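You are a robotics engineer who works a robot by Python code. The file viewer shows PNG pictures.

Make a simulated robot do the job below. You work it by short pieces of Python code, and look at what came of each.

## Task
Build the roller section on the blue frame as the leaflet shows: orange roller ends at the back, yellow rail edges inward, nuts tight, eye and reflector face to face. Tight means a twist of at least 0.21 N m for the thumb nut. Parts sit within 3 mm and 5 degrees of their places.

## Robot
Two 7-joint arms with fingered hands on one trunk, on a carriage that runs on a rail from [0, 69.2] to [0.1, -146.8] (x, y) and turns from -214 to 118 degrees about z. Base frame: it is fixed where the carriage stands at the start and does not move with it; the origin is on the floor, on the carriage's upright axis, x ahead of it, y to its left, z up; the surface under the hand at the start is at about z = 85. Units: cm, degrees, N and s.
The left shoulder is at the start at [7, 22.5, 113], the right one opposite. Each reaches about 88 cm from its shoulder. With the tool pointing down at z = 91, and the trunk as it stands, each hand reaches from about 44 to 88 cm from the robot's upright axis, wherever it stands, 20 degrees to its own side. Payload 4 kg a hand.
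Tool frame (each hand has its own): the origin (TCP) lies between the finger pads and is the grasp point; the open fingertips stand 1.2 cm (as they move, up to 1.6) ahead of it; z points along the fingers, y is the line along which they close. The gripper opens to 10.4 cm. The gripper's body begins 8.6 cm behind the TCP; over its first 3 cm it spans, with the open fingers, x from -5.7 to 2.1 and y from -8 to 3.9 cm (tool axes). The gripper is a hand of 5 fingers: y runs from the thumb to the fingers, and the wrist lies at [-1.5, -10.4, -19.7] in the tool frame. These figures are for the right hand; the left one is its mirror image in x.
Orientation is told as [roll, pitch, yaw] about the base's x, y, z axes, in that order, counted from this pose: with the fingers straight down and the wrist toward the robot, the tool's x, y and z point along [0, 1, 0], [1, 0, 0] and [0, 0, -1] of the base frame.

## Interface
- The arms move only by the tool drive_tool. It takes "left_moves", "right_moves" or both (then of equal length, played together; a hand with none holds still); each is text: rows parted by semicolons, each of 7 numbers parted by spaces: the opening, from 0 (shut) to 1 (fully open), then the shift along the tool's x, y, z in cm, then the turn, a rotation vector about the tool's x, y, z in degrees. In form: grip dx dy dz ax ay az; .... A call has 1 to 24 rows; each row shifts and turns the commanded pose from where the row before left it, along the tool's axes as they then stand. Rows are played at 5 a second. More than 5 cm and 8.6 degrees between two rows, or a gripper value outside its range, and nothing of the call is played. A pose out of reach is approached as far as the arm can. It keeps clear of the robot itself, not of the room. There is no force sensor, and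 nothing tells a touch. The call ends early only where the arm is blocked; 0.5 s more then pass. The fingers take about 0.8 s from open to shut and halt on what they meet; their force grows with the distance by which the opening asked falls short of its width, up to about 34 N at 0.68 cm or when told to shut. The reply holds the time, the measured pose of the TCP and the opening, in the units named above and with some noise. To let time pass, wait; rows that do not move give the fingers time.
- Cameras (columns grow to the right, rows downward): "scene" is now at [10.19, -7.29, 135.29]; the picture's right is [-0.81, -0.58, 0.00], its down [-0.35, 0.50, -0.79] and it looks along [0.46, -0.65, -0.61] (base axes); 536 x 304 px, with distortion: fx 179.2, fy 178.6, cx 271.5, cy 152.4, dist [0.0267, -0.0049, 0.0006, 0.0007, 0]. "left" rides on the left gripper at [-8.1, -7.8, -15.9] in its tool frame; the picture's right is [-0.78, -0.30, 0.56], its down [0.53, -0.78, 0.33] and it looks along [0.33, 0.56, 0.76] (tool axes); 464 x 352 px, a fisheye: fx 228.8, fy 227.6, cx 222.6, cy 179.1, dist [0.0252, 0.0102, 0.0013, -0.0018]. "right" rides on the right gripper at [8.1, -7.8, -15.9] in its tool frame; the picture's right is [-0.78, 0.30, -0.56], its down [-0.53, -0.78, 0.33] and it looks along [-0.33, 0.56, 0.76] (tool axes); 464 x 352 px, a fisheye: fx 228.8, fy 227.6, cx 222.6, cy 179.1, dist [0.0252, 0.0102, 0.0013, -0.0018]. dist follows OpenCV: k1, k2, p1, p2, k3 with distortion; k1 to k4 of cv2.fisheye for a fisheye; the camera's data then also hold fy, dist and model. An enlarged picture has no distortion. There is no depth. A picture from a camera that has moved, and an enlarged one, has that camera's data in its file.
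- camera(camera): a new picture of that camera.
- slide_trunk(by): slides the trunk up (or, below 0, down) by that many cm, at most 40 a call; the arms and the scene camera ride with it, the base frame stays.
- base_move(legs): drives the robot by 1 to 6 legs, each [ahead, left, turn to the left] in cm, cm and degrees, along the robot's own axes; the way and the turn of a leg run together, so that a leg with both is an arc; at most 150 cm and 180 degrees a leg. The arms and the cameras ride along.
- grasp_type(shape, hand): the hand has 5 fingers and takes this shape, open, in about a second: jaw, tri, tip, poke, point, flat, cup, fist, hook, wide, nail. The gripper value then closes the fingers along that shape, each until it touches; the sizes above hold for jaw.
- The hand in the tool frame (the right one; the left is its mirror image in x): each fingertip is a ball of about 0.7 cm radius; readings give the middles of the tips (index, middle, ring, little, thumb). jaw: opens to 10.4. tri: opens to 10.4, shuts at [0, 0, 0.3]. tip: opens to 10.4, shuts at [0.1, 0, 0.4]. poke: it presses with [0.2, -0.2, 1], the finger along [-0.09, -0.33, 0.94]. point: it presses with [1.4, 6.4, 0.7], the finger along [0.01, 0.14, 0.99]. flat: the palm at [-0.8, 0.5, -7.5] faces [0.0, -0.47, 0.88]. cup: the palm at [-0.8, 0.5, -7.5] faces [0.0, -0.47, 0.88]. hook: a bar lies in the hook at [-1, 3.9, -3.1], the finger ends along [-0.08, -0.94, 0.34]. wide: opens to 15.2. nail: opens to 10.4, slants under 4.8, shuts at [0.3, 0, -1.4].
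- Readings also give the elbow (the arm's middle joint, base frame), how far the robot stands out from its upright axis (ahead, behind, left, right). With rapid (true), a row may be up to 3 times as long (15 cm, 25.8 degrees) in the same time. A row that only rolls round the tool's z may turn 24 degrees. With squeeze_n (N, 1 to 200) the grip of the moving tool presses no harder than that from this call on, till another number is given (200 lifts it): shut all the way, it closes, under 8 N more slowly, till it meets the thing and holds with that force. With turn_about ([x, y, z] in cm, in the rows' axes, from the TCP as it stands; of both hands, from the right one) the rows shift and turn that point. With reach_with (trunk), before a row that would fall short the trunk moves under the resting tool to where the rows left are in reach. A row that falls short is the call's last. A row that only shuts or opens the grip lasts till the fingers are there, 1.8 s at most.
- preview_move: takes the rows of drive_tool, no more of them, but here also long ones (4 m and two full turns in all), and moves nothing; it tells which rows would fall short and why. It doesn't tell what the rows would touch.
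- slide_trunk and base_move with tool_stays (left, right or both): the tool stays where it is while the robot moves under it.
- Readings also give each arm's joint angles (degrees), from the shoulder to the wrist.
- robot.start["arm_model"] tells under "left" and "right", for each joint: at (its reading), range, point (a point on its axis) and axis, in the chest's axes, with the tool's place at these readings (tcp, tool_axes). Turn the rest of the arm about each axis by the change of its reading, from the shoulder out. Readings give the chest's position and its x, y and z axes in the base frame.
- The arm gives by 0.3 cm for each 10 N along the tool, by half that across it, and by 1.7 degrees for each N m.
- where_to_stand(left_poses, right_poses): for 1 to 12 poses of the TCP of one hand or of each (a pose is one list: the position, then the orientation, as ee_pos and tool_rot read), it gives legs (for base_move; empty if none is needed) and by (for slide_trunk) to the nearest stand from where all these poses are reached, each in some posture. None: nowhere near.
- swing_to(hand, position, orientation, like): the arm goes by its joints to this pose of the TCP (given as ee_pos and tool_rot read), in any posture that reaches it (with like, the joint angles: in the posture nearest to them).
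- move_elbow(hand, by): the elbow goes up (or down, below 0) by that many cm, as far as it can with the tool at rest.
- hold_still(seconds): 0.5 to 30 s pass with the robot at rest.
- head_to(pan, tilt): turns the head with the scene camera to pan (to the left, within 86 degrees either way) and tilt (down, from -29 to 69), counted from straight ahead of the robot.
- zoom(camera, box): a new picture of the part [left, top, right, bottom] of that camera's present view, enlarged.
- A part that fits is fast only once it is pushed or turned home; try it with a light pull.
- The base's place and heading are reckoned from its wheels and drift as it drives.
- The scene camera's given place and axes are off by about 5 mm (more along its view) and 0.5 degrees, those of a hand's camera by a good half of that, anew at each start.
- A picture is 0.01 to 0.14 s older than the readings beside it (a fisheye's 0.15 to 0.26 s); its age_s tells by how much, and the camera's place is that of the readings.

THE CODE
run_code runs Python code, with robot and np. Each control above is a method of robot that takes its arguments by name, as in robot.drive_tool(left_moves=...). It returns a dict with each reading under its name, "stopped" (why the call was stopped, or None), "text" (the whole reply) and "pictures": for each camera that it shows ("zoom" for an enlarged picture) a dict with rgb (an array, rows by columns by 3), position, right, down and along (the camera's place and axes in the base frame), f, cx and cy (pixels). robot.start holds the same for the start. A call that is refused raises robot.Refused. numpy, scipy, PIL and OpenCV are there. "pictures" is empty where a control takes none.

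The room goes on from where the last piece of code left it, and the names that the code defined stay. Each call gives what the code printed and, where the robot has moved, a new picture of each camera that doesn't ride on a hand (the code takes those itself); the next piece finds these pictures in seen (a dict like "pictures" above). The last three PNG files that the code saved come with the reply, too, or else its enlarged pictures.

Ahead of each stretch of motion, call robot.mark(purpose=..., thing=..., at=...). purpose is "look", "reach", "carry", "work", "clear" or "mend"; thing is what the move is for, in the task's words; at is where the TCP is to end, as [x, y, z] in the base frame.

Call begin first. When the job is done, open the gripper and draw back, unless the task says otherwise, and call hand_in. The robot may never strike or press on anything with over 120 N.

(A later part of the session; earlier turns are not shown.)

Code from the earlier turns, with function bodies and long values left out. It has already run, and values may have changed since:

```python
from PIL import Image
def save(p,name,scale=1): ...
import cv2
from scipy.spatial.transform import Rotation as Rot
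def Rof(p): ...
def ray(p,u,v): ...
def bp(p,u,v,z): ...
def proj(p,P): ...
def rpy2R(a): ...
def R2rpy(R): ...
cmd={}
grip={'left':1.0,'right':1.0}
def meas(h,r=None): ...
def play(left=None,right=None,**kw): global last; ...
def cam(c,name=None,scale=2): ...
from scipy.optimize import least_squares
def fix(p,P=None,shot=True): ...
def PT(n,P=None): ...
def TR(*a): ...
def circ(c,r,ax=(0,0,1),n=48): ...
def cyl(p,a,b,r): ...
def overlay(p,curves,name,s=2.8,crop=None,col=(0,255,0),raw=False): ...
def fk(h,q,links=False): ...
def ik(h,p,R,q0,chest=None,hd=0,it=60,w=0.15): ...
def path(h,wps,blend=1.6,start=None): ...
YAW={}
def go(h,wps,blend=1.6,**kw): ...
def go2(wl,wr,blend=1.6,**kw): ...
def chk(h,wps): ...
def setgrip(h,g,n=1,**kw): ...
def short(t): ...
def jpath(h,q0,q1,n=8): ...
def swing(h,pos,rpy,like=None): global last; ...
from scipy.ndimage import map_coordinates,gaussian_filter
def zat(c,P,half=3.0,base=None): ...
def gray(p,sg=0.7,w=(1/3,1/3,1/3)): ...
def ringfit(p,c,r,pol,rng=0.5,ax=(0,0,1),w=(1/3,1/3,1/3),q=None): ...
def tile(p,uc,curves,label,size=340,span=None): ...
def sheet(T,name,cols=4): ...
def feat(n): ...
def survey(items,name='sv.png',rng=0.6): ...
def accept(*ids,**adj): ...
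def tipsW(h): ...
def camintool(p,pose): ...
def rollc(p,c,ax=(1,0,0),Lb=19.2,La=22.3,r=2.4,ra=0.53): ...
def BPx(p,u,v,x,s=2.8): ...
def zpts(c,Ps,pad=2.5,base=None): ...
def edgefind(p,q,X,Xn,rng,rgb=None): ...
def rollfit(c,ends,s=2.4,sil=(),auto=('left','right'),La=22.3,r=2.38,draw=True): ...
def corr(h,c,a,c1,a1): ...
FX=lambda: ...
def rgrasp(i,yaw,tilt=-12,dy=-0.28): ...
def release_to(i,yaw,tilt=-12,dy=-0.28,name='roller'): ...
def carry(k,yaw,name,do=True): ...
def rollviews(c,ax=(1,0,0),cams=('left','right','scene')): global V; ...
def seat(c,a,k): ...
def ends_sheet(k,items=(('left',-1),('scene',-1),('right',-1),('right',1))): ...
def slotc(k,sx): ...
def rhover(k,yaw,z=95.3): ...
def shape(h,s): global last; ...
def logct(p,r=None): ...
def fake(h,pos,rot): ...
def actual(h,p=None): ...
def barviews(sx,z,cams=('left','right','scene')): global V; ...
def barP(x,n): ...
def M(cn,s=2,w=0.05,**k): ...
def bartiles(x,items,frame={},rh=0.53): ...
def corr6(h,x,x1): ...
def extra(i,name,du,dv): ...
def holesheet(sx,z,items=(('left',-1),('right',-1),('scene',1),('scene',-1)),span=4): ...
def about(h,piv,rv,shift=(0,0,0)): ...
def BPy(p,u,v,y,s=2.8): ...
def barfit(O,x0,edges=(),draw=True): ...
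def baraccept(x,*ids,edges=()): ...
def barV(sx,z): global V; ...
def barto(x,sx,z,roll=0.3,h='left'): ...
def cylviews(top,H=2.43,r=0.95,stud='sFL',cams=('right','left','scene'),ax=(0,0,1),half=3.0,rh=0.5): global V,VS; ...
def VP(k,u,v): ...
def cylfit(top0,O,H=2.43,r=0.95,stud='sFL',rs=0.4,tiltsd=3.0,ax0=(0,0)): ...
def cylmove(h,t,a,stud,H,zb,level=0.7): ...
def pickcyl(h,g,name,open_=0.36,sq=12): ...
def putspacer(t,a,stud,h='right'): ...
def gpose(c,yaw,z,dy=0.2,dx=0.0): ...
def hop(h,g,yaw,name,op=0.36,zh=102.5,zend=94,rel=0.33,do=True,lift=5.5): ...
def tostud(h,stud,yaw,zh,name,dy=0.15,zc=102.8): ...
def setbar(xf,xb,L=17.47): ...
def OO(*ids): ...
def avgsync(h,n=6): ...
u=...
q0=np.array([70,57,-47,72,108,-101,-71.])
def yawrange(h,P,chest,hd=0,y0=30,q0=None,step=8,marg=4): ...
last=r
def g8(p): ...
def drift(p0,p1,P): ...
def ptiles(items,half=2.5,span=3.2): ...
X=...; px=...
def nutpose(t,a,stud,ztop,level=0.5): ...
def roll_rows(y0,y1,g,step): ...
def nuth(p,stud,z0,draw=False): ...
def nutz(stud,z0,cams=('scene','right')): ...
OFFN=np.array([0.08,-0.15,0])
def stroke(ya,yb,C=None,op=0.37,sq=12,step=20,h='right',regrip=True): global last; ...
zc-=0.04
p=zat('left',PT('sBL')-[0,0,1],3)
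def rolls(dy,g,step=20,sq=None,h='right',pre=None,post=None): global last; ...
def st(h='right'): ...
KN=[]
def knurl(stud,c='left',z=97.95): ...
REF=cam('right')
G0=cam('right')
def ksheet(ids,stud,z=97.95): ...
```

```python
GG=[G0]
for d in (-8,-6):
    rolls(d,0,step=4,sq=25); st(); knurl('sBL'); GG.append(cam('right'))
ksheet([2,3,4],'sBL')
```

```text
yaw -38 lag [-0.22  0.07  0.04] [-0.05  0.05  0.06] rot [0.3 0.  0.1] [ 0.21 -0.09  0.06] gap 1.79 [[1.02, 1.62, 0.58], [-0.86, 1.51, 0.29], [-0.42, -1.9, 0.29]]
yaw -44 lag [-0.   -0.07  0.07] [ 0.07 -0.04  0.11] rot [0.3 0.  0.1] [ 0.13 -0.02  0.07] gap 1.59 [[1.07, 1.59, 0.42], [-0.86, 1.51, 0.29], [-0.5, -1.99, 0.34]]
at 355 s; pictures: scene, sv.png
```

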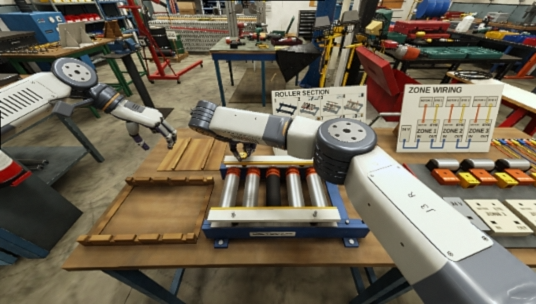

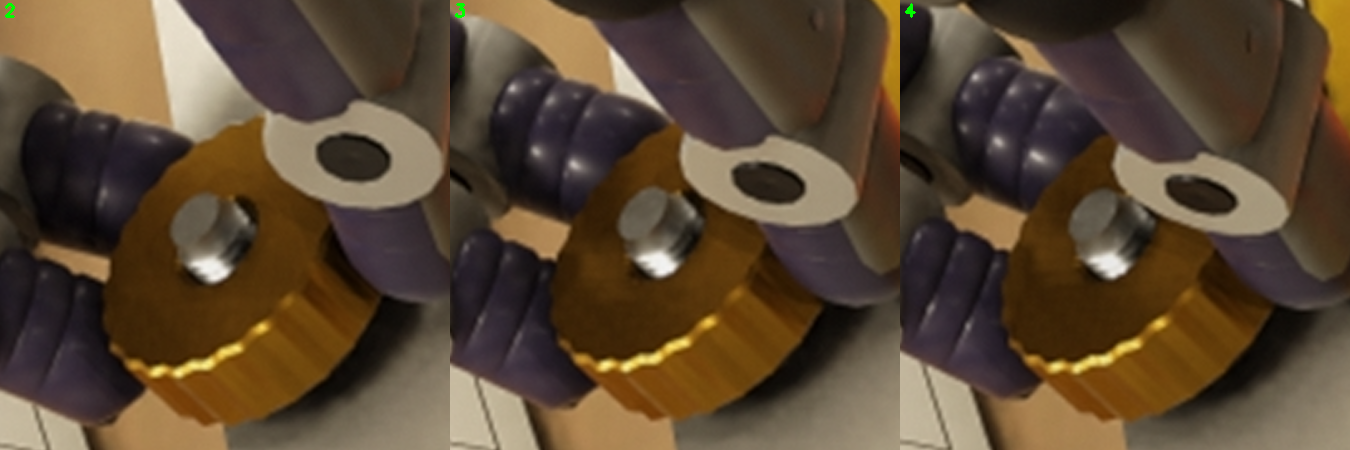

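```python
import matplotlib
matplotlib.use('Agg')
import matplotlib.pyplot as plt
def tipreg(p,stud,ref=None):
    S=PT(stud); q=fix(p); ut,Ct,s1=ringfit(p,S,0.3,1,0.25); return q,bp(q,*ut,S[2])
def unwrap(p,q,c,zt,a0,a1,rows):
    A=np.radians(np.arange(a0,a1,0.25)); out=[]
    for r,dz in rows:
        X=np.c_[c[0]+r*np.cos(A),c[1]+r*np.sin(A),np.full(len(A),zt+dz)]; uv=proj(q,X)
        out.append(np.stack([map_coordinates(p['rgb'][...,k].astype(float),[uv[:,1],uv[:,0]],order=1) for k in range(3)],-1))
    return np.array(out)
def align(p0,p1,X,half=0.55):
    """shift that lays the stud of p1 on that of p0, as a world point"""
    q0,q1=fix(p0),fix(p1); e1=Rof(q0)[:,0]; e2=Rof(q0)[:,1]; g=np.linspace(-1,1,121)
    G=X+ (g[None,:,None]*e1+g[:,None,None]*e2)*1.0
    f=lambda p,q: map_coordinates(gray(p,0.5,(1/3,1/3,1/3)),proj(q,G.reshape(-1,3))[:,::-1].T,order=1).reshape(121,121).astype(np.float32)
    a,b=f(p0,q0),f(p1,q1); k=int(half*60); r=cv2.matchTemplate(b,a[60-k:61+k,60-k:61+k],cv2.TM_CCOEFF_NORMED); r=cv2.resize(r,None,fx=5,fy=5,interpolation=cv2.INTER_CUBIC)
    j,i=np.unravel_index(r.argmax(),r.shape); d=(np.array([i,j])+.5)/5-.5-(60-k)
    return (d[0]*e1+d[1]*e2)/60
rows_=[(r,0) for r in np.linspace(1.2,1.48,20)]+[(1.48,-d) for d in np.linspace(0,1.0,50)]
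S_=PT('sBL'); ims=[]
q0=fix(KN[1]); print(q0['position'])
# stud tip in picture 1 by eye: tile (645-450,199)
X=np.r_[S_[:2],97.95]; px=np.linalg.norm(proj(q0,X+Rof(q0)[:,0])-proj(q0,X)); u=proj(q0,X)[0]+(np.array([644-450,194])-225)*4.5*px/450; c0=bp(q0,*u,S_[2]); print(c0)
for i in range(5):
    d=align(KN[1],KN[i],c0-[0,0,0.1],0.4); q=dict(fix(KN[i])); q['position']=q['position']-d
    ims.append(unwrap(KN[i],q,c0,97.93,0,200,rows_)); ims.append(np.zeros((4,800,3)))
im=np.vstack(ims); Image.fromarray(np.clip(im*1.5,0,255).astype(np.uint8)).resize((1600,im.shape[0]*2)).save('a.png')
```

```text
Traceback (most recent call last):
  File "code183", line 1, in <module>
    import matplotlib
ModuleNotFoundError: No module named 'matplotlib'
at 355 s; pictures: none, as the robot has not moved
```

```python
def unwrap(p,q,c,zt,a0,a1,rows):
    A=np.radians(np.arange(a0,a1,0.25)); out=[]
    for r,dz in rows:
        X=np.c_[c[0]+r*np.cos(A),c[1]+r*np.sin(A),np.full(len(A),zt+dz)]; uv=proj(q,X)
        out.append(np.stack([map_coordinates(p['rgb'][...,k].astype(float),[uv[:,1],uv[:,0]],order=1) for k in range(3)],-1))
    return np.array(out)
def align(p0,p1,X,half=0.55):
    q0,q1=fix(p0),fix(p1); w=X-q0['position']; w/=np.linalg.norm(w); e1=np.cross(w,[0,0,1.]); e1/=np.linalg.norm(e1); e2=np.cross(w,e1); g=np.linspace(-1,1,121)
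    G=X+ (g[None,:,None]*e1+g[:,None,None]*e2)*1.0
    f=lambda p,q: map_coordinates(gray(p,0.5,(1/3,1/3,1/3)),proj(q,G.reshape(-1,3))[:,::-1].T,order=1).reshape(121,121).astype(np.float32)
    a,b=f(p0,q0),f(p1,q1); k=int(half*60); r=cv2.matchTemplate(b,a[60-k:61+k,60-k:61+k],cv2.TM_CCOEFF_NORMED); r=cv2.resize(r,None,fx=5,fy=5,interpolation=cv2.INTER_CUBIC)
    j,i=np.unravel_index(r.argmax(),r.shape); d=(np.array([i,j])+.5)/5-.5-(60-k)
    return (d[0]*e1+d[1]*e2)/60
rows_=[(r,0) for r in np.linspace(1.2,1.48,20)]+[(1.48,-d) for d in np.linspace(0,1.0,50)]
S_=PT('sBL'); ims=[]
q0=fix(KN[1]); print(q0['position'])
X=np.r_[S_[:2],97.95]; px=np.linalg.norm(proj(q0,X+Rof(q0)[:,0])-proj(q0,X)); u=proj(q0,X)[0]+(np.array([644-450,194])-225)*4.5*px/450; c0=bp(q0,*u,S_[2]); print(c0)
for i in range(5):
    d=align(KN[1],KN[i],c0-[0,0,0.1],0.4); q=dict(fix(KN[i])); q['position']=q['position']-d
    ims.append(unwrap(KN[i],q,c0,97.93,0,200,rows_)); ims.append(np.zeros((4,800,3)))
im=np.vstack(ims); Image.fromarray(np.clip(im*1.5,0,255).astype(np.uint8)).resize((1600,im.shape[0]*2)).save('a.png')
```

```text
[ 48.94 -55.98 121.89]
[ 62.51 -86.63  98.35]
at 355 s; pictures: a.png
```

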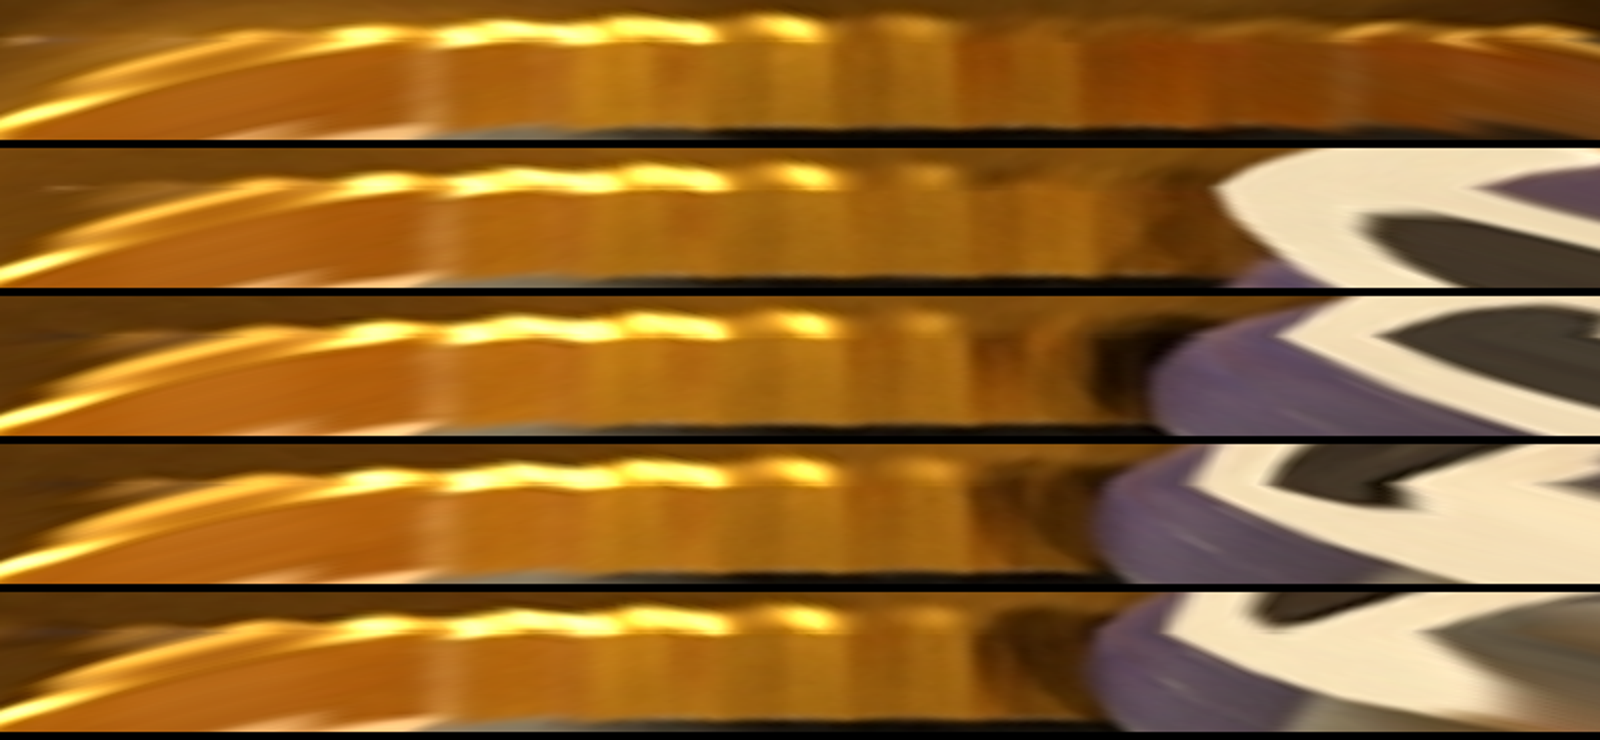

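```python
def camrays(p,uv):
    q=dict(p); q['right'],q['down'],q['along']=np.eye(3); return np.array([ray(q,u,v) for u,v in uv])
def track(p0,p1,up=2,n=600,guess=None):
    a=cv2.resize(g8(p0),None,fx=up,fy=up,interpolation=cv2.INTER_CUBIC); b=cv2.resize(g8(p1),None,fx=up,fy=up,interpolation=cv2.INTER_CUBIC)
    m=np.zeros_like(a); cv2.circle(m,(int(p0['cx']*up),int(p0['cy']*up)),int(255*up),255,-1); m[:8]=0;m[-8:]=0;m[:,:8]=0;m[:,-8:]=0
    hand=np.array([[205,200],[215,165],[262,135],[300,132],[390,205],[464,215],[464,352],[330,352],[290,270],[235,285],[185,270]])
    if p0['cam']=='left': hand[:,0]=445-hand[:,0]
    cv2.fillPoly(m,[hand*up],0); m=cv2.erode(m,np.ones((15,15),np.uint8))
    f=cv2.goodFeaturesToTrack(a,n,0.01,8,mask=m)
    f1,s,e=cv2.calcOpticalFlowPyrLK(a,b,f,None,winSize=(21,21),maxLevel=5); f0,s2,e=cv2.calcOpticalFlowPyrLK(b,a,f1,None,winSize=(21,21),maxLevel=5)
    ok=(s[:,0]==1)&(s2[:,0]==1)&(np.linalg.norm(f0-f,axis=2)[:,0]<0.3)
    return (f[ok,0]+.5)/up-.5,(f1[ok,0]+.5)/up-.5
def relrot(p0,p1,small=False):
    u0,u1=track(p0,p1); d0,d1=camrays(p0,u0),camrays(p1,u1); q0,q1=fix(p0),fix(p1); R0_=Rof(q0)
    W0=d0@R0_.T; rv0=Rot.from_matrix(Rof(q1)@R0_.T).as_rotvec(); t0=q1['position']-q0['position']
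    if small:
        # depth: table where the ray meets it, else floor or far
        o=q0['position']; dep=np.full(len(W0),400.)
        for i,w in enumerate(W0):
            if w[2]<-0.05:
                X=o+w*(90-o[2])/w[2]
                dep[i]=(90-o[2])/w[2] if (31<X[0]<98 and -230<X[1]<-35) else min(400,-o[2]*0.7/w[2])
        def f(x):
            W1=d1@(Rot.from_rotvec(x[:3]).as_matrix()@R0_).T; P=W0*dep[:,None]-x[3:]; P/=np.linalg.norm(P,axis=1)[:,None]
            return (np.cross(P,W1)/0.0004).ravel()
        s=least_squares(f,np.zeros(6),loss='cauchy')
    else:
        def f(x):
            W1=d1@(Rot.from_rotvec(x[:3]).as_matrix()@R0_).T; n=np.cross(x[3:],W0); n/=np.linalg.norm(n,axis=1)[:,None]
            return np.r_[(n*W1).sum(1)/0.0006,(x[3:]-t0)/0.15]
        s=least_squares(f,np.r_[rv0,t0],loss='cauchy')
    sd=np.sqrt(np.diag(np.linalg.inv(s.jac.T@s.jac)))
    print('n',len(u0),'rot',np.degrees(s.x[:3]).round(3),'+-',np.degrees(sd[:3]).round(3),'shift',s.x[3:].round(2),'readings',np.degrees(rv0).round(2))
    return np.degrees(s.x[:3])
np.set_printoptions(precision=3)
relrot(REF,GG[0],True); relrot(GG[0],GG[1]); relrot(GG[1],GG[2]); relrot(GG[2],cam('right'),True)
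save(GG[2],'r0.png',2)
```

```text
n 550 rot [0.408 0.116 1.243] +- [0.004 0.006 0.003] shift [-0.36 -0.23  0.12] readings [0.04 0.32 0.05]
n 400 rot [ 0.071  0.067 -7.317] +- [0.009 0.019 0.023] shift [ 1.43  0.42 -0.04] readings [ 0.06 -0.06 -7.8 ]
n 449 rot [ 0.042  0.078 -4.555] +- [0.006 0.019 0.017] shift [1.34 0.01 0.03] readings [-0.03  0.11 -6.  ]
n 585 rot [-0.003 -0.001  0.001] +- [0.003 0.005 0.002] shift [ 0.01 -0.   -0.01] readings [0. 0. 0.]
at 355 s; pictures: r0.png
```

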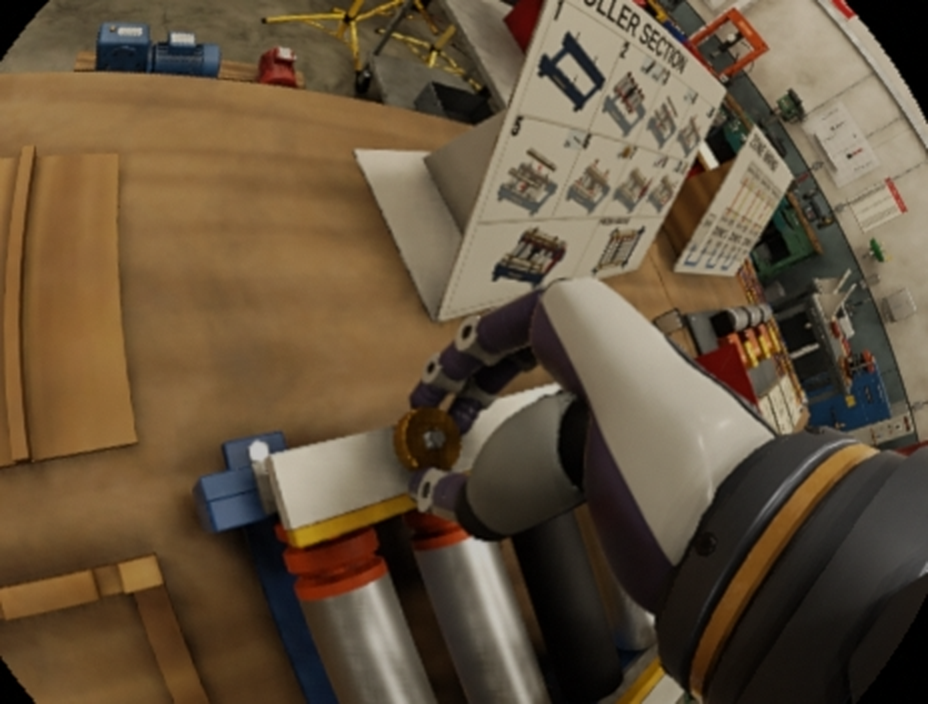

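```python
def rest(t=0.5):
    global last
    last=robot.hold_still(seconds=t)
rest(0.6); st(); G3=cam('right'); relrot(GG[2],G3,True); relrot(GG[0],G3)
knurl('sBL')
```

```text
yaw -44 lag [-0.   -0.06  0.07] [ 0.07 -0.04  0.11] rot [0.2 0.  0.2] [ 0.14 -0.03  0.15] gap 1.64 [[0.97, 1.59, 0.38], [-0.86, 1.51, 0.29], [-0.4, -2.04, 0.31]]
n 503 rot [-0.04   0.038 -1.6  ] +- [0.004 0.007 0.004] shift [ 0.36  0.04 -0.04] readings [ 0.   -0.02  0.08]
n 97 rot [ -0.227   0.406 -13.516] +- [0.073 0.079 0.058] shift [ 2.76  0.49 -0.1 ] readings [  0.02   0.03 -13.71]
at 356 s; pictures: scene, 1036_zoom.png
```

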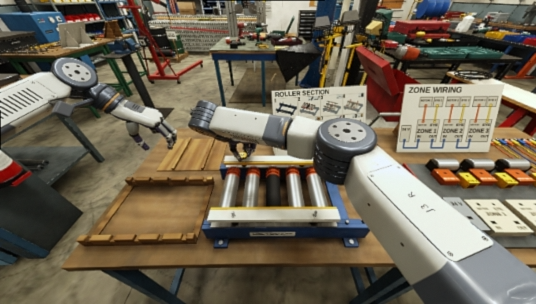

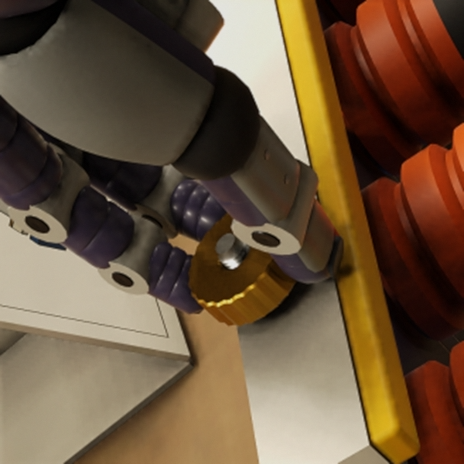

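```python
rolls(0,0.37,post=0.37); rest(0.5); st(); G4=cam('right'); d=relrot(G3,G4,True); print('twist about',-d[2]/1.7,'N m')
```

```text
yaw -44 lag [0.08 0.01 0.16] [0.01 0.   0.01] rot [ 0.1 -0.1  0. ] [ 0.21 -0.07  0.08] gap 3.96 [[0.88, 2.58, 0.44], [-0.81, 2.6, 0.41], [0.05, -2.77, 0.3]]
n 540 rot [-0.014 -0.15  -0.107] +- [0.004 0.008 0.003] shift [ 0.04 -0.02  0.03] readings [ 0.03 -0.08 -0.06]
twist about 0.06306301314992599 N m
at 358 s; pictures: scene
```

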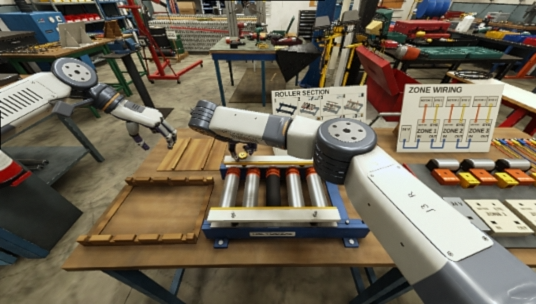

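```python
rolls(24,0.37,post=0,sq=200); st(); G5=cam('right'); i0=len(KN); knurl('sBL')
rolls(-12,0,step=6,sq=200); st(); rest(0.5); st(); G6=cam('right'); knurl('sBL'); relrot(G5,G6)
def kun(ids,ref,c0,zt=97.93,a0=0,a1=200):
    ims=[]
    for i in ids:
        d=align(KN[ref],KN[i],c0-[0,0,0.1],0.4); q=dict(fix(KN[i])); q['position']=q['position']-d
        ims.append(unwrap(KN[i],q,c0,zt,a0,a1,rows_)); ims.append(np.zeros((4,ims[-1].shape[1],3)))
    im=np.vstack(ims); Image.fromarray(np.clip(im*1.5,0,255).astype(np.uint8)).resize((1600,im.shape[0]*2)).save('a.png')
kun([1,i0,i0+1],1,c0); ksheet([i0,i0+1],'sBL')
```

```text
yaw -20 lag [-0.07  0.08  0.05] [ 0.02 -0.01  0.12] rot [-0.1 -0.3 -0.3] [ 0.04 -0.24 -0.22] gap 1.98 [[0.76, 1.69, 0.44], [-0.98, 1.38, 0.25], [-0.11, -2.13, 0.33]]
yaw -32 lag [ 0.12 -1.09  0.06] [ 0.19 -1.    0.12] rot [-0.2 -0.5 -0.9] [-0.21 -0.47 -0.94] gap 1.61 [[0.56, 0.96, 0.1], [-0.63, 0.97, -0.01], [-0.71, 0.13, -0.49]]
yaw -32 lag [ 0.38 -1.09  0.04] [ 0.33 -1.01  0.2 ] rot [-0.3 -0.6 -1. ] [-0.37 -0.63 -1.1 ] gap 0.86 [[0.32, 0.8, 0.19], [-0.89, 1.12, 0.25], [-0.61, 0.49, -0.57]]
n 188 rot [ -0.48   -0.083 -12.594] +- [0.029 0.034 0.025] shift [ 2.72 -0.03 -0.07] readings [ -0.55  -0.17 -12.89]
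at 361 s; pictures: scene, a.png, sv.png
```

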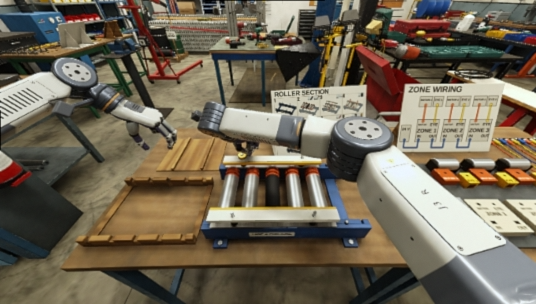

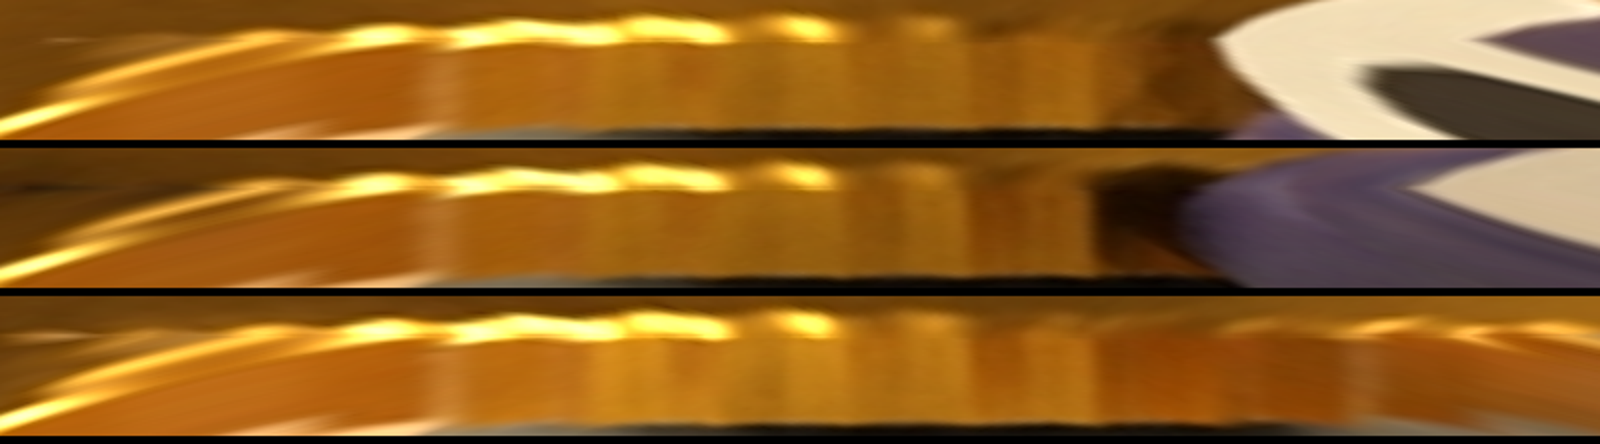

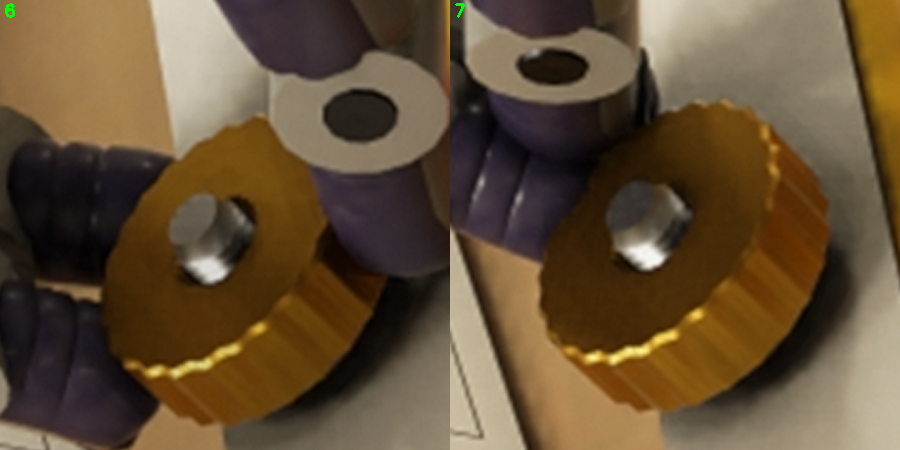

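```python
robot.mark(purpose='mend',thing='first thumb nut',at=list(cmd['right'][0]+[0,0,1.3]))
p_=cmd['right'][0].copy(); R_=cmd['right'][1]
play(right=[(p_+[0,0,0.5],R_,0.25),(p_+[0,0,1.3],R_,0.37),(p_+[0,0,1.3],R_,0.4)],squeeze_n=20); rest(0.5); st(); knurl('sBL')
kun([1,len(KN)-1],1,c0); ksheet([len(KN)-1],'sBL')
nutz('sBL',97.95,('scene',))
z=zat('left',PT('sBL'),7); save(z,'z1.png',2)
```

```text
yaw -32 lag [-0.08 -0.12 -0.02] [-0.07  0.06  0.14] rot [ 0.  -0.2 -0.2] [-0.18 -0.27 -0.17] gap 4.13 [[0.9, 2.83, 0.4], [-0.86, 2.83, 0.4], [-0.05, -2.89, 0.32]]
nut top {'scene': np.float64(97.986)}
at 364 s; pictures: scene, a.png, sv.png, z1.png
```

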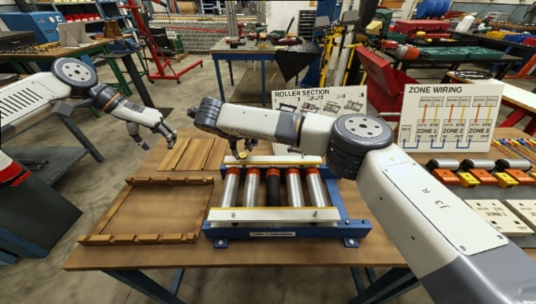

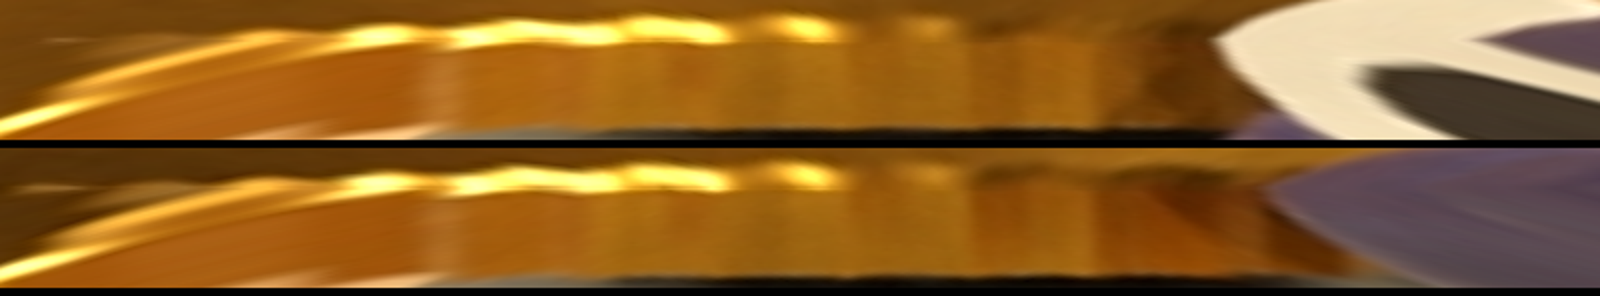

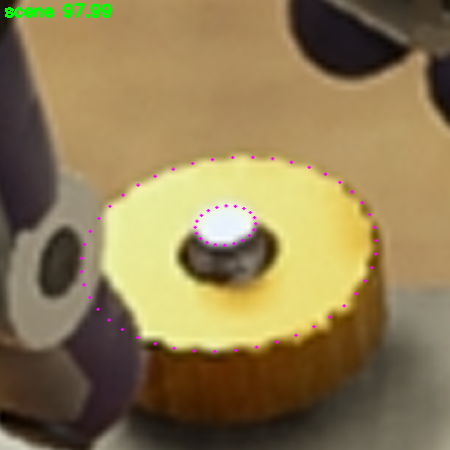

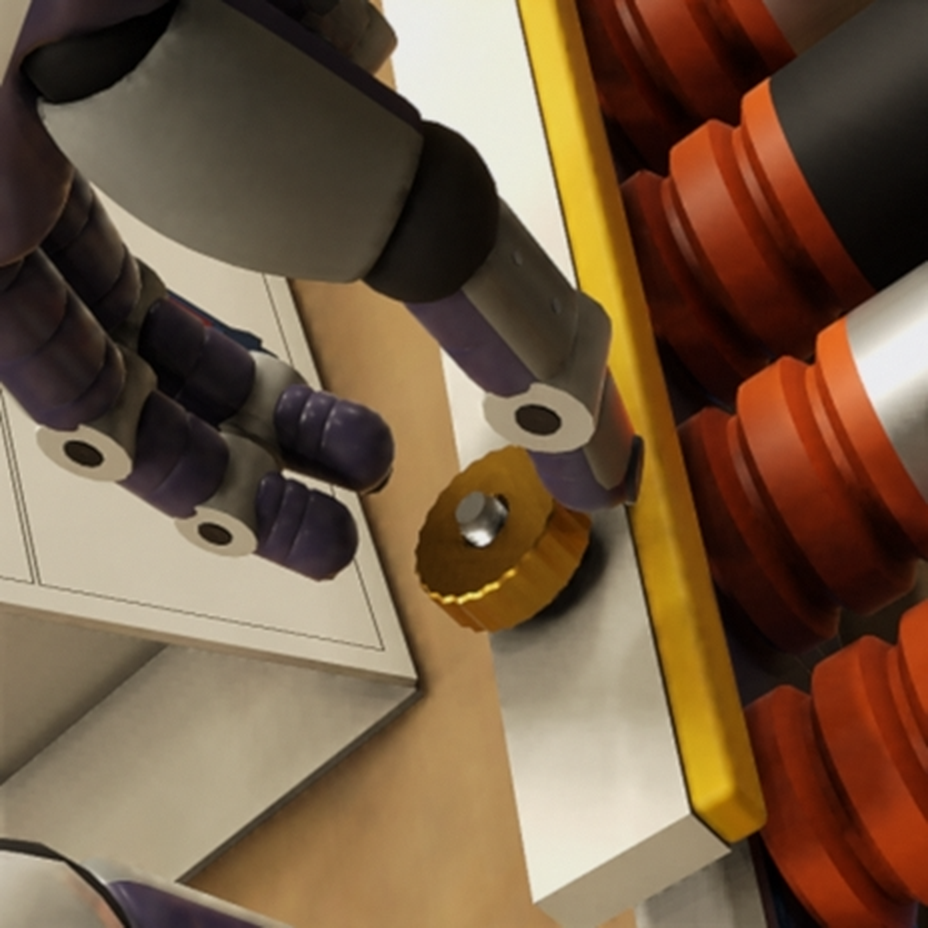

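```python
robot.mark(purpose='work',thing='first thumb nut',at=[62.45,-86.46,97.98])
shape('right','tip'); print(last['right_fingertips'],last['right_finger_gap'],grip)
p_=cmd['right'][0].copy(); R_=cmd['right'][1]
play(right=[(p_,R_,0.4)]); print(last['right_fingertips'],last['right_finger_gap'])
z=zat('left',PT('sBL'),7); save(z,'z1.png',2)
```

```text
[[0.1, 5.77, 0.15], [-0.98, -0.33, -4.3], [-2.47, -0.79, -5.48], [-3.73, -0.81, -6.18], [-0.04, -5.77, 0.16]] 9.18 {'left': 0.5, 'right': 1.0}
[[0.06, 2.76, 0.46], [-0.85, -0.44, -4.77], [-2.47, -0.79, -5.48], [-3.63, -0.8, -6.19], [-0.01, -2.77, 0.3]] 4.05
at 366 s; pictures: scene, z1.png
```

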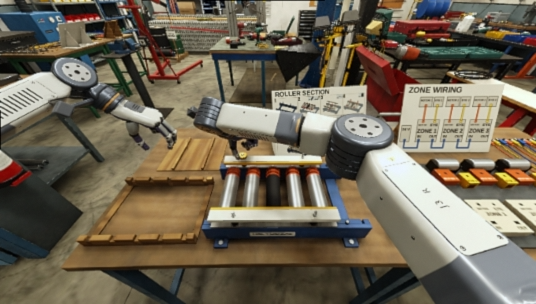

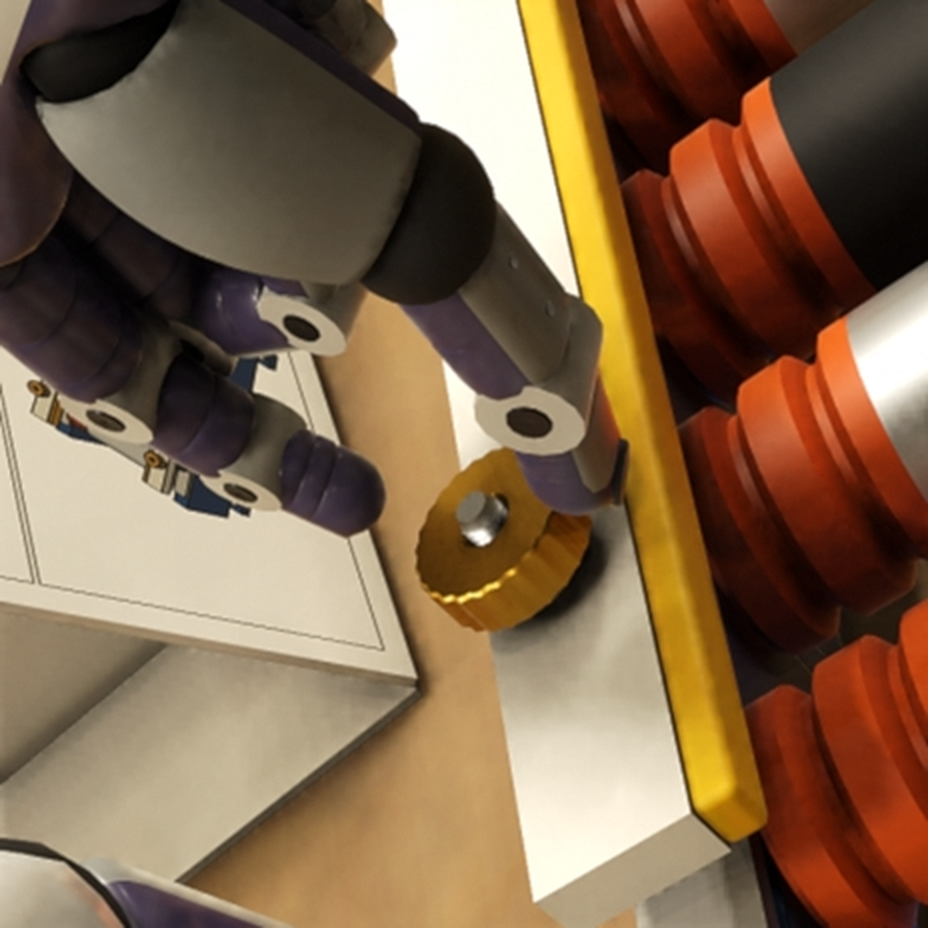

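```python
R_=cmd['right'][1]; Cn=np.array([62.45,-86.46,97.96])
play(right=[(Cn-R_@np.array([0.03,-0.1,0.65]),R_,0.4),(Cn-R_@np.array([0.03,-0.1,0]),R_,0.4)]+[(Cn-R_@np.array([0.03,-0.1,0]),R_,0.4)]*2); st()
def handview(P,half=3.2):
    global HV
    p=zat('right',P,half+0.3); q=fix(p); a=actual('right',p); px=np.linalg.norm(proj(q,P+Rof(q)[:,0])-proj(q,P)); uc=proj(q,P)[0]; HV=(p,uc,2*half*px,a)
    tp=np.array(last['right_fingertips'])
    im=tile(p,uc,[proj(q,circ(a[0],1.48,n=80)),proj(q,circ(a[0]-[0,0,-0.37],0.3,n=30))]+[proj(q,circ(a[0]+a[1]@t,0.7,(a[0]+a[1]@t-q['position'])/np.linalg.norm(a[0]+a[1]@t-q['position']),40)) for t in tp[[0,4]]],'hand',size=700,span=2*half*px)
    Image.fromarray(im).save('hv.png')
def HT(u,v,z):
    p,uc,span,a=HV; w=uc+(np.array([u,v])-350)*span/700; X=bp(fix(p),w[0],w[1],z); return a[1].T@(X-a[0]),X
handview(Cn)
```

```text
yaw -32 lag [-0.02 -0.15  0.2 ] [ 0.01 -0.07  0.09] rot [ 0.  -0.2 -0.2] [-0.13 -0.28 -0.17] gap 4.16 [[0.06, 2.76, 0.46], [-0.85, -0.44, -4.77], [-0.02, -2.92, 0.27]]
at 367 s; pictures: scene, hv.png
```

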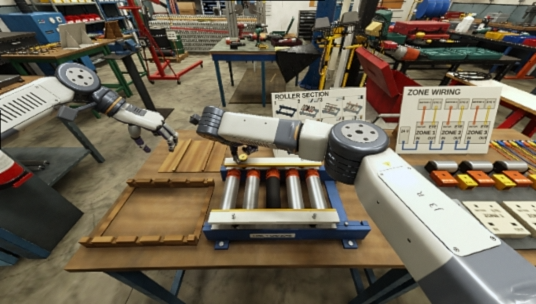

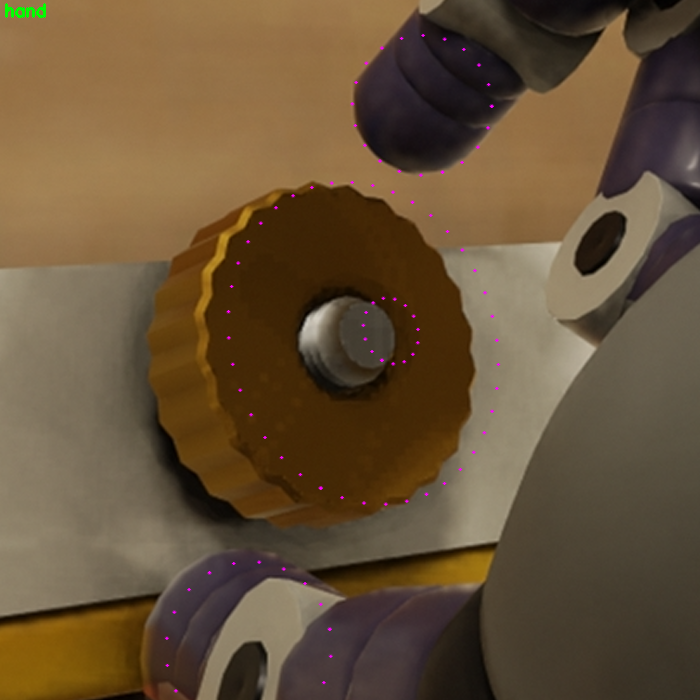

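```python
nt,_=HT(367,336,98.35); print('nut in tool',nt)
p_,R_=cmd['right']; p_=p_+R_@np.array([nt[0]+0.03,0,0])
play(right=[(p_,R_,0.4),(p_,R_,0.0)],squeeze_n=22); st(); T0=cam('right'); a0=actual('right',T0)
def twist(dth,dx,n=2,sq=22):
    p_,R_=cmd['right']; P=[]
    for i in range(1,n+1):
        Rn=rpy2R([0,0,YAW['right']-dth*i/n]); P.append((p_+R_@np.array([-dx*i/n,0,0]),Rn,0.0))
    play(right=P+[P[-1]]*2,squeeze_n=sq); YAW['right']-=dth
twist(5,0.3); st(); T1=cam('right'); knurl('sBL'); handview(Cn)
```

```text
nut in tool [ 0.169 -0.133 -0.297]
yaw -32 lag [-0.13 -0.1   0.05] [-0.09 -0.07  0.12] rot [-0.1 -0.3 -0.2] [-0.14 -0.22 -0.26] gap 2.5 [[0.16, 1.7, 0.39], [-0.94, -0.46, -4.94], [0.07, -2.12, 0.34]]
yaw -37 lag [ 0.88  0.51 -0.06] [ 0.84  0.66 -0.12] rot [ 0.7 -0.4  0.2] [ 0.72 -0.36  0.18] gap 1.93 [[0.11, 1.06, 0.2], [-0.92, -0.23, -5.91], [1.1, -0.62, -0.15]]
at 370 s; pictures: scene, hv.png
```

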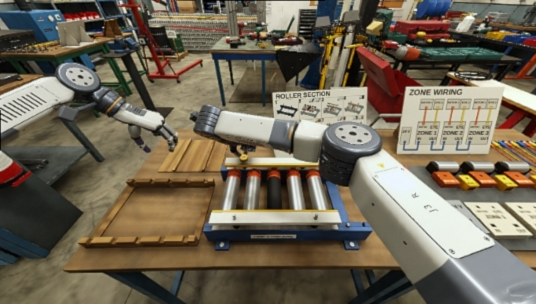

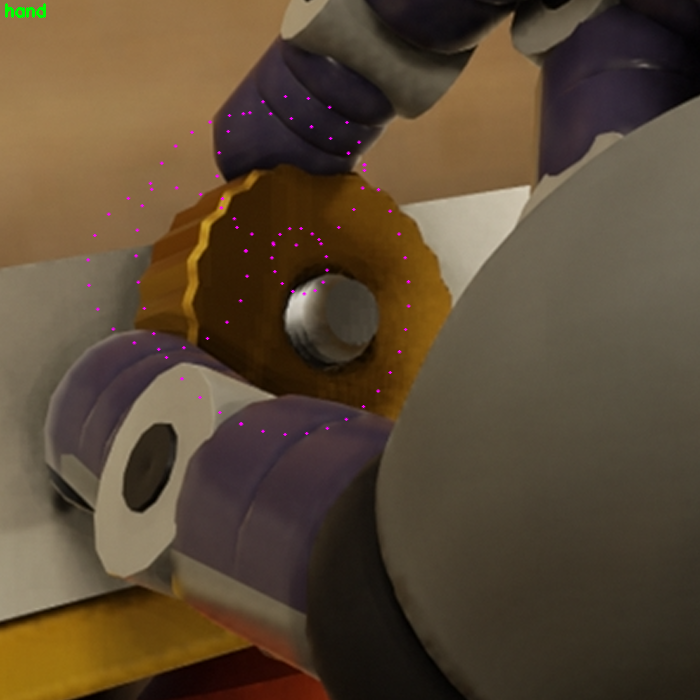

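```python
print(HT(352,312,98.35)[0])
p_,R_=cmd['right']
play(right=[(p_,R_,0.42)]*3); st(); T2=cam('right'); knurl('sBL'); relrot(T1,T2,True); relrot(T0,T2)
kun([1,len(KN)-2,len(KN)-1],1,c0); handview(Cn)
```

```text
[-0.589 -0.242 -0.523]
yaw -37 lag [ 0.01 -0.18  0.1 ] [ 0.03 -0.   -0.08] rot [ 0.2 -0.3 -0.3] [ 0.12 -0.19 -0.12] gap 4.34 [[-0.09, 2.84, 0.43], [-0.9, -0.43, -4.67], [0.03, -3.03, 0.31]]
n 470 rot [-0.481  0.44  -0.672] +- [0.005 0.007 0.006] shift [-0.49 -0.19  0.12] readings [-0.38  0.51 -0.3 ]
n 464 rot [ 0.278 -0.123 -4.926] +- [0.006 0.015 0.012] shift [ 0.87 -0.23  0.02] readings [ 0.23 -0.11 -4.85]
at 372 s; pictures: scene, a.png, hv.png
```

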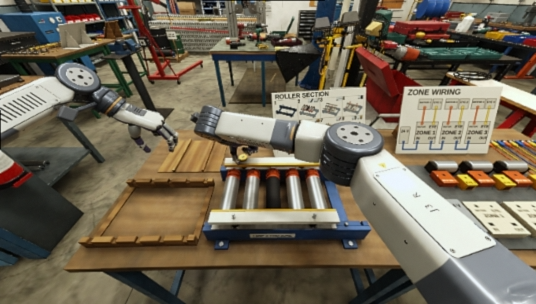

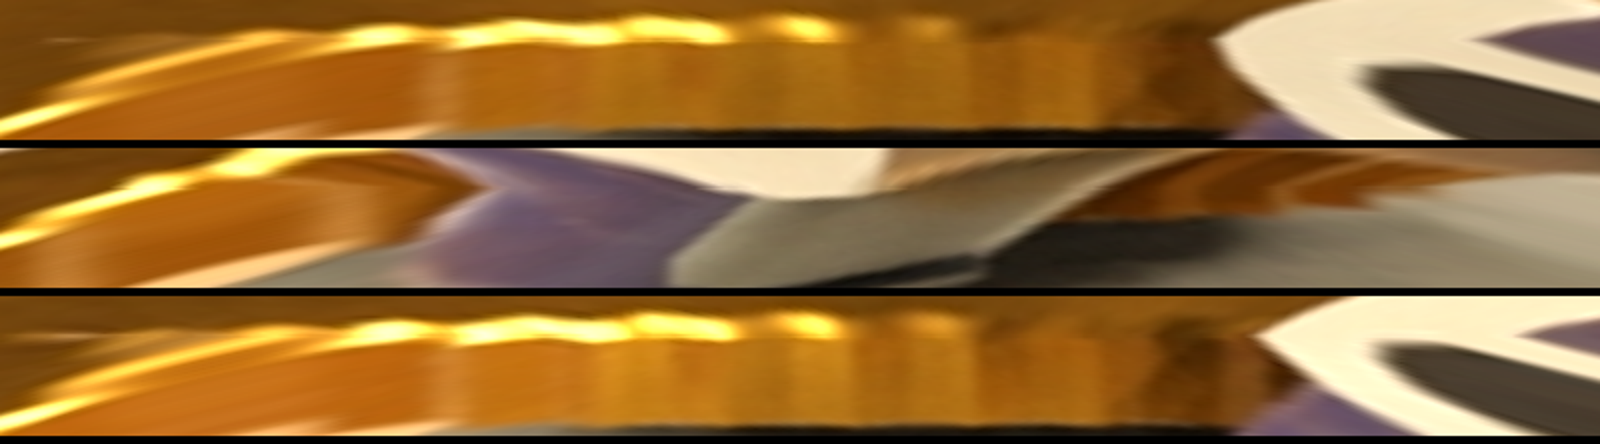

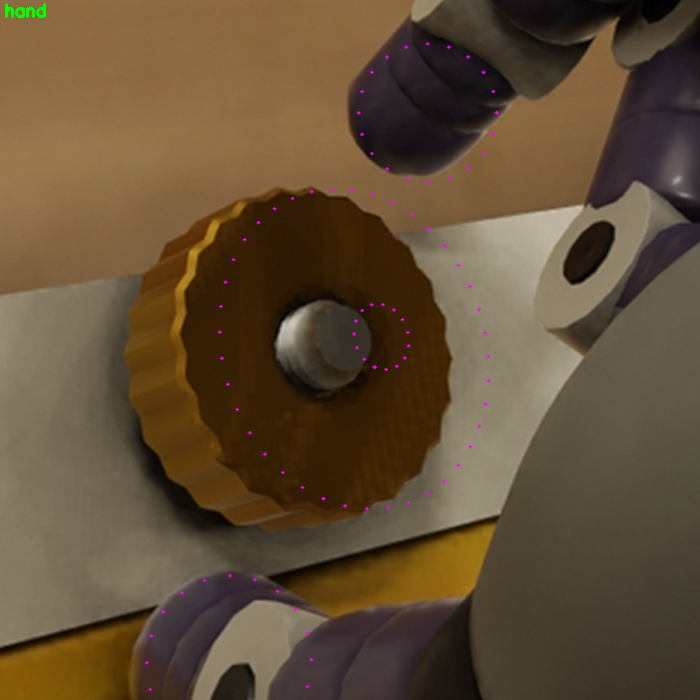

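```python
p_,R_=cmd['right']; play(right=[(p_+[0,0,0.9],R_,0.6)])
shape('right','tri')
def vpose(C,yaw,dx,dy,dz=0):
    R=rpy2R([0,0,yaw]); return (np.array(C)-R@np.array([dx,dy,dz]),R)
Cn=np.array([62.45,-86.46,97.88])
P=[(*vpose(Cn,y_,0,0,dz_),g_) for y_,dz_,g_ in((-29,1.0,0.5),(-21,1.0,0.4),(-13,0.6,0.38),(-5,0.0,0.38))]
P+=[(*vpose(Cn,-5,0.05,0.4),0.33)]*3
play(right=P,squeeze_n=200); YAW['right']=-5; st(); V0=cam('right'); handview(Cn)
```

```text
yaw -5 lag [-0.01 -0.16 -0.02] [ 0.04 -0.11 -0.  ] rot [-0.1 -0.5 -0.2] [-0.23 -0.39 -0.14] gap 3.24 [[0.79, 2.41, 0.37], [-0.9, 2.35, 0.39], [0.05, -2.32, 0.24]]
at 376 s; pictures: scene, hv.png
```

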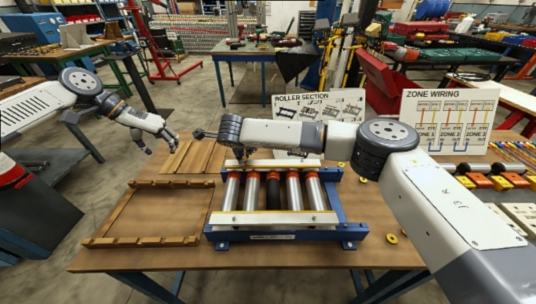

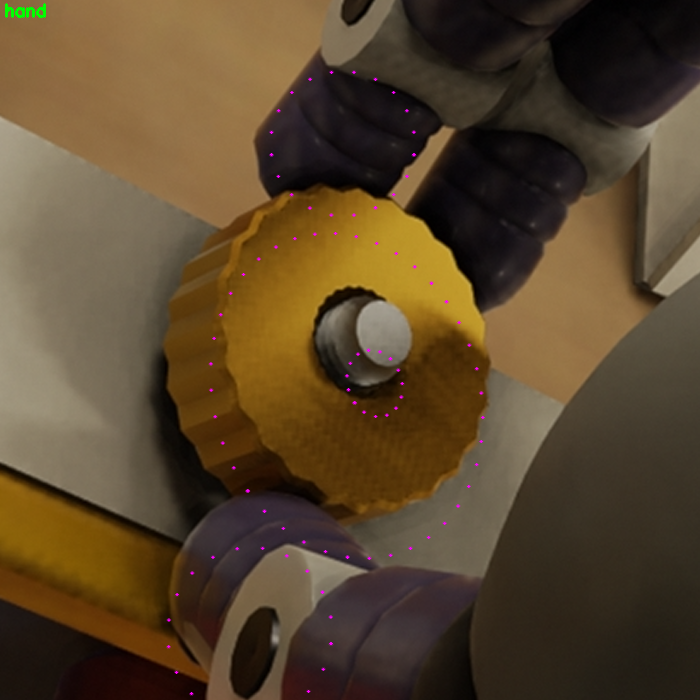

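```python
print(HT(383,333,98.35)[0])
P=[(*vpose(Cn,-5,0.1,0.9),0.33)]+[(*vpose(Cn,-5,0.15,1.45),0.33)]*4
play(right=P); st(); V1=cam('right'); relrot(V0,V1,True); handview(Cn); i0=len(KN); knurl('sBL')
```

```text
[ 0.13   0.42  -0.469]
yaw -5 lag [ 0.56 -0.15  0.04] [ 0.5  -0.15  0.06] rot [-0.3 -0.5 -0.2] [-0.24 -0.44 -0.19] gap 3.57 [[0.86, 2.85, 0.39], [-0.86, 2.64, 0.37], [-0.07, -2.46, 0.28]]
n 485 rot [-0.052 -0.065 -0.133] +- [0.007 0.006 0.003] shift [-0.7  -0.06  0.06] readings [-0.02 -0.05 -0.05]
at 377 s; pictures: scene, hv.png
```

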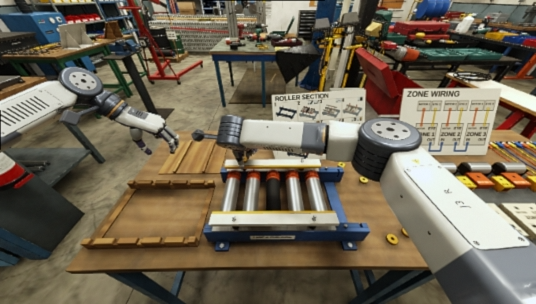

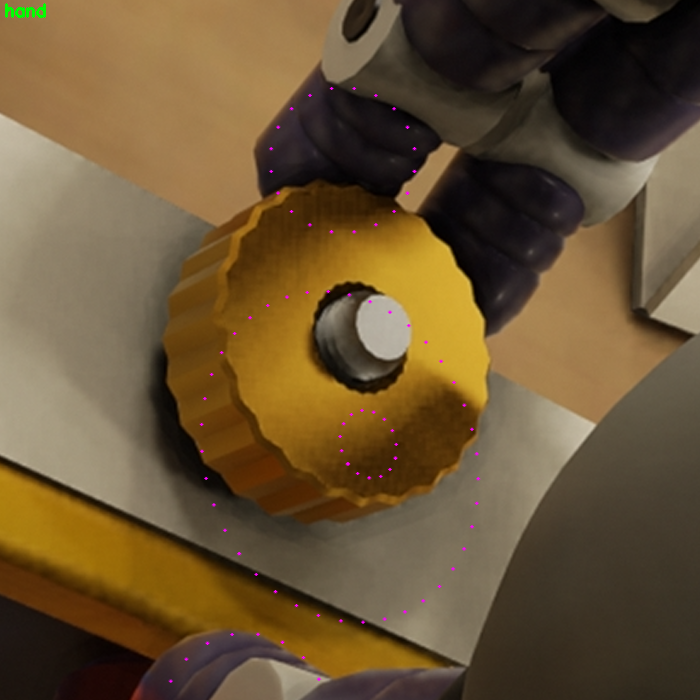

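```python
P=[(*vpose(Cn,-5,0.2,2.0),0.33)]+[(*vpose(Cn,y_,0.3,2.0),0.33) for y_ in(-13,-21,-29,-37,-45)]
play(right=P); YAW['right']=-45; st(); rest(0.5); st(); V2=cam('right'); handview(Cn); knurl('sBL')
kun([1,i0,i0+1],1,c0)
```

```text
yaw -45 lag [ 0.67 -0.56  0.19] [ 0.67 -0.55  0.09] rot [ 0.1 -0.3 -0.3] [ 0.1  -0.39 -0.37] gap 3.29 [[0.9, 2.45, 0.36], [-0.9, 2.15, 0.3], [-0.07, -2.46, 0.28]]
yaw -45 lag [ 0.51 -0.31  0.09] [ 0.33 -0.36  0.06] rot [ 0.1 -0.4 -0.4] [ 0.11 -0.34 -0.47] gap 3.42 [[1.04, 2.73, 0.54], [-0.92, 2.51, 0.36], [-0.07, -2.46, 0.28]]
at 380 s; pictures: scene, hv.png, a.png
```

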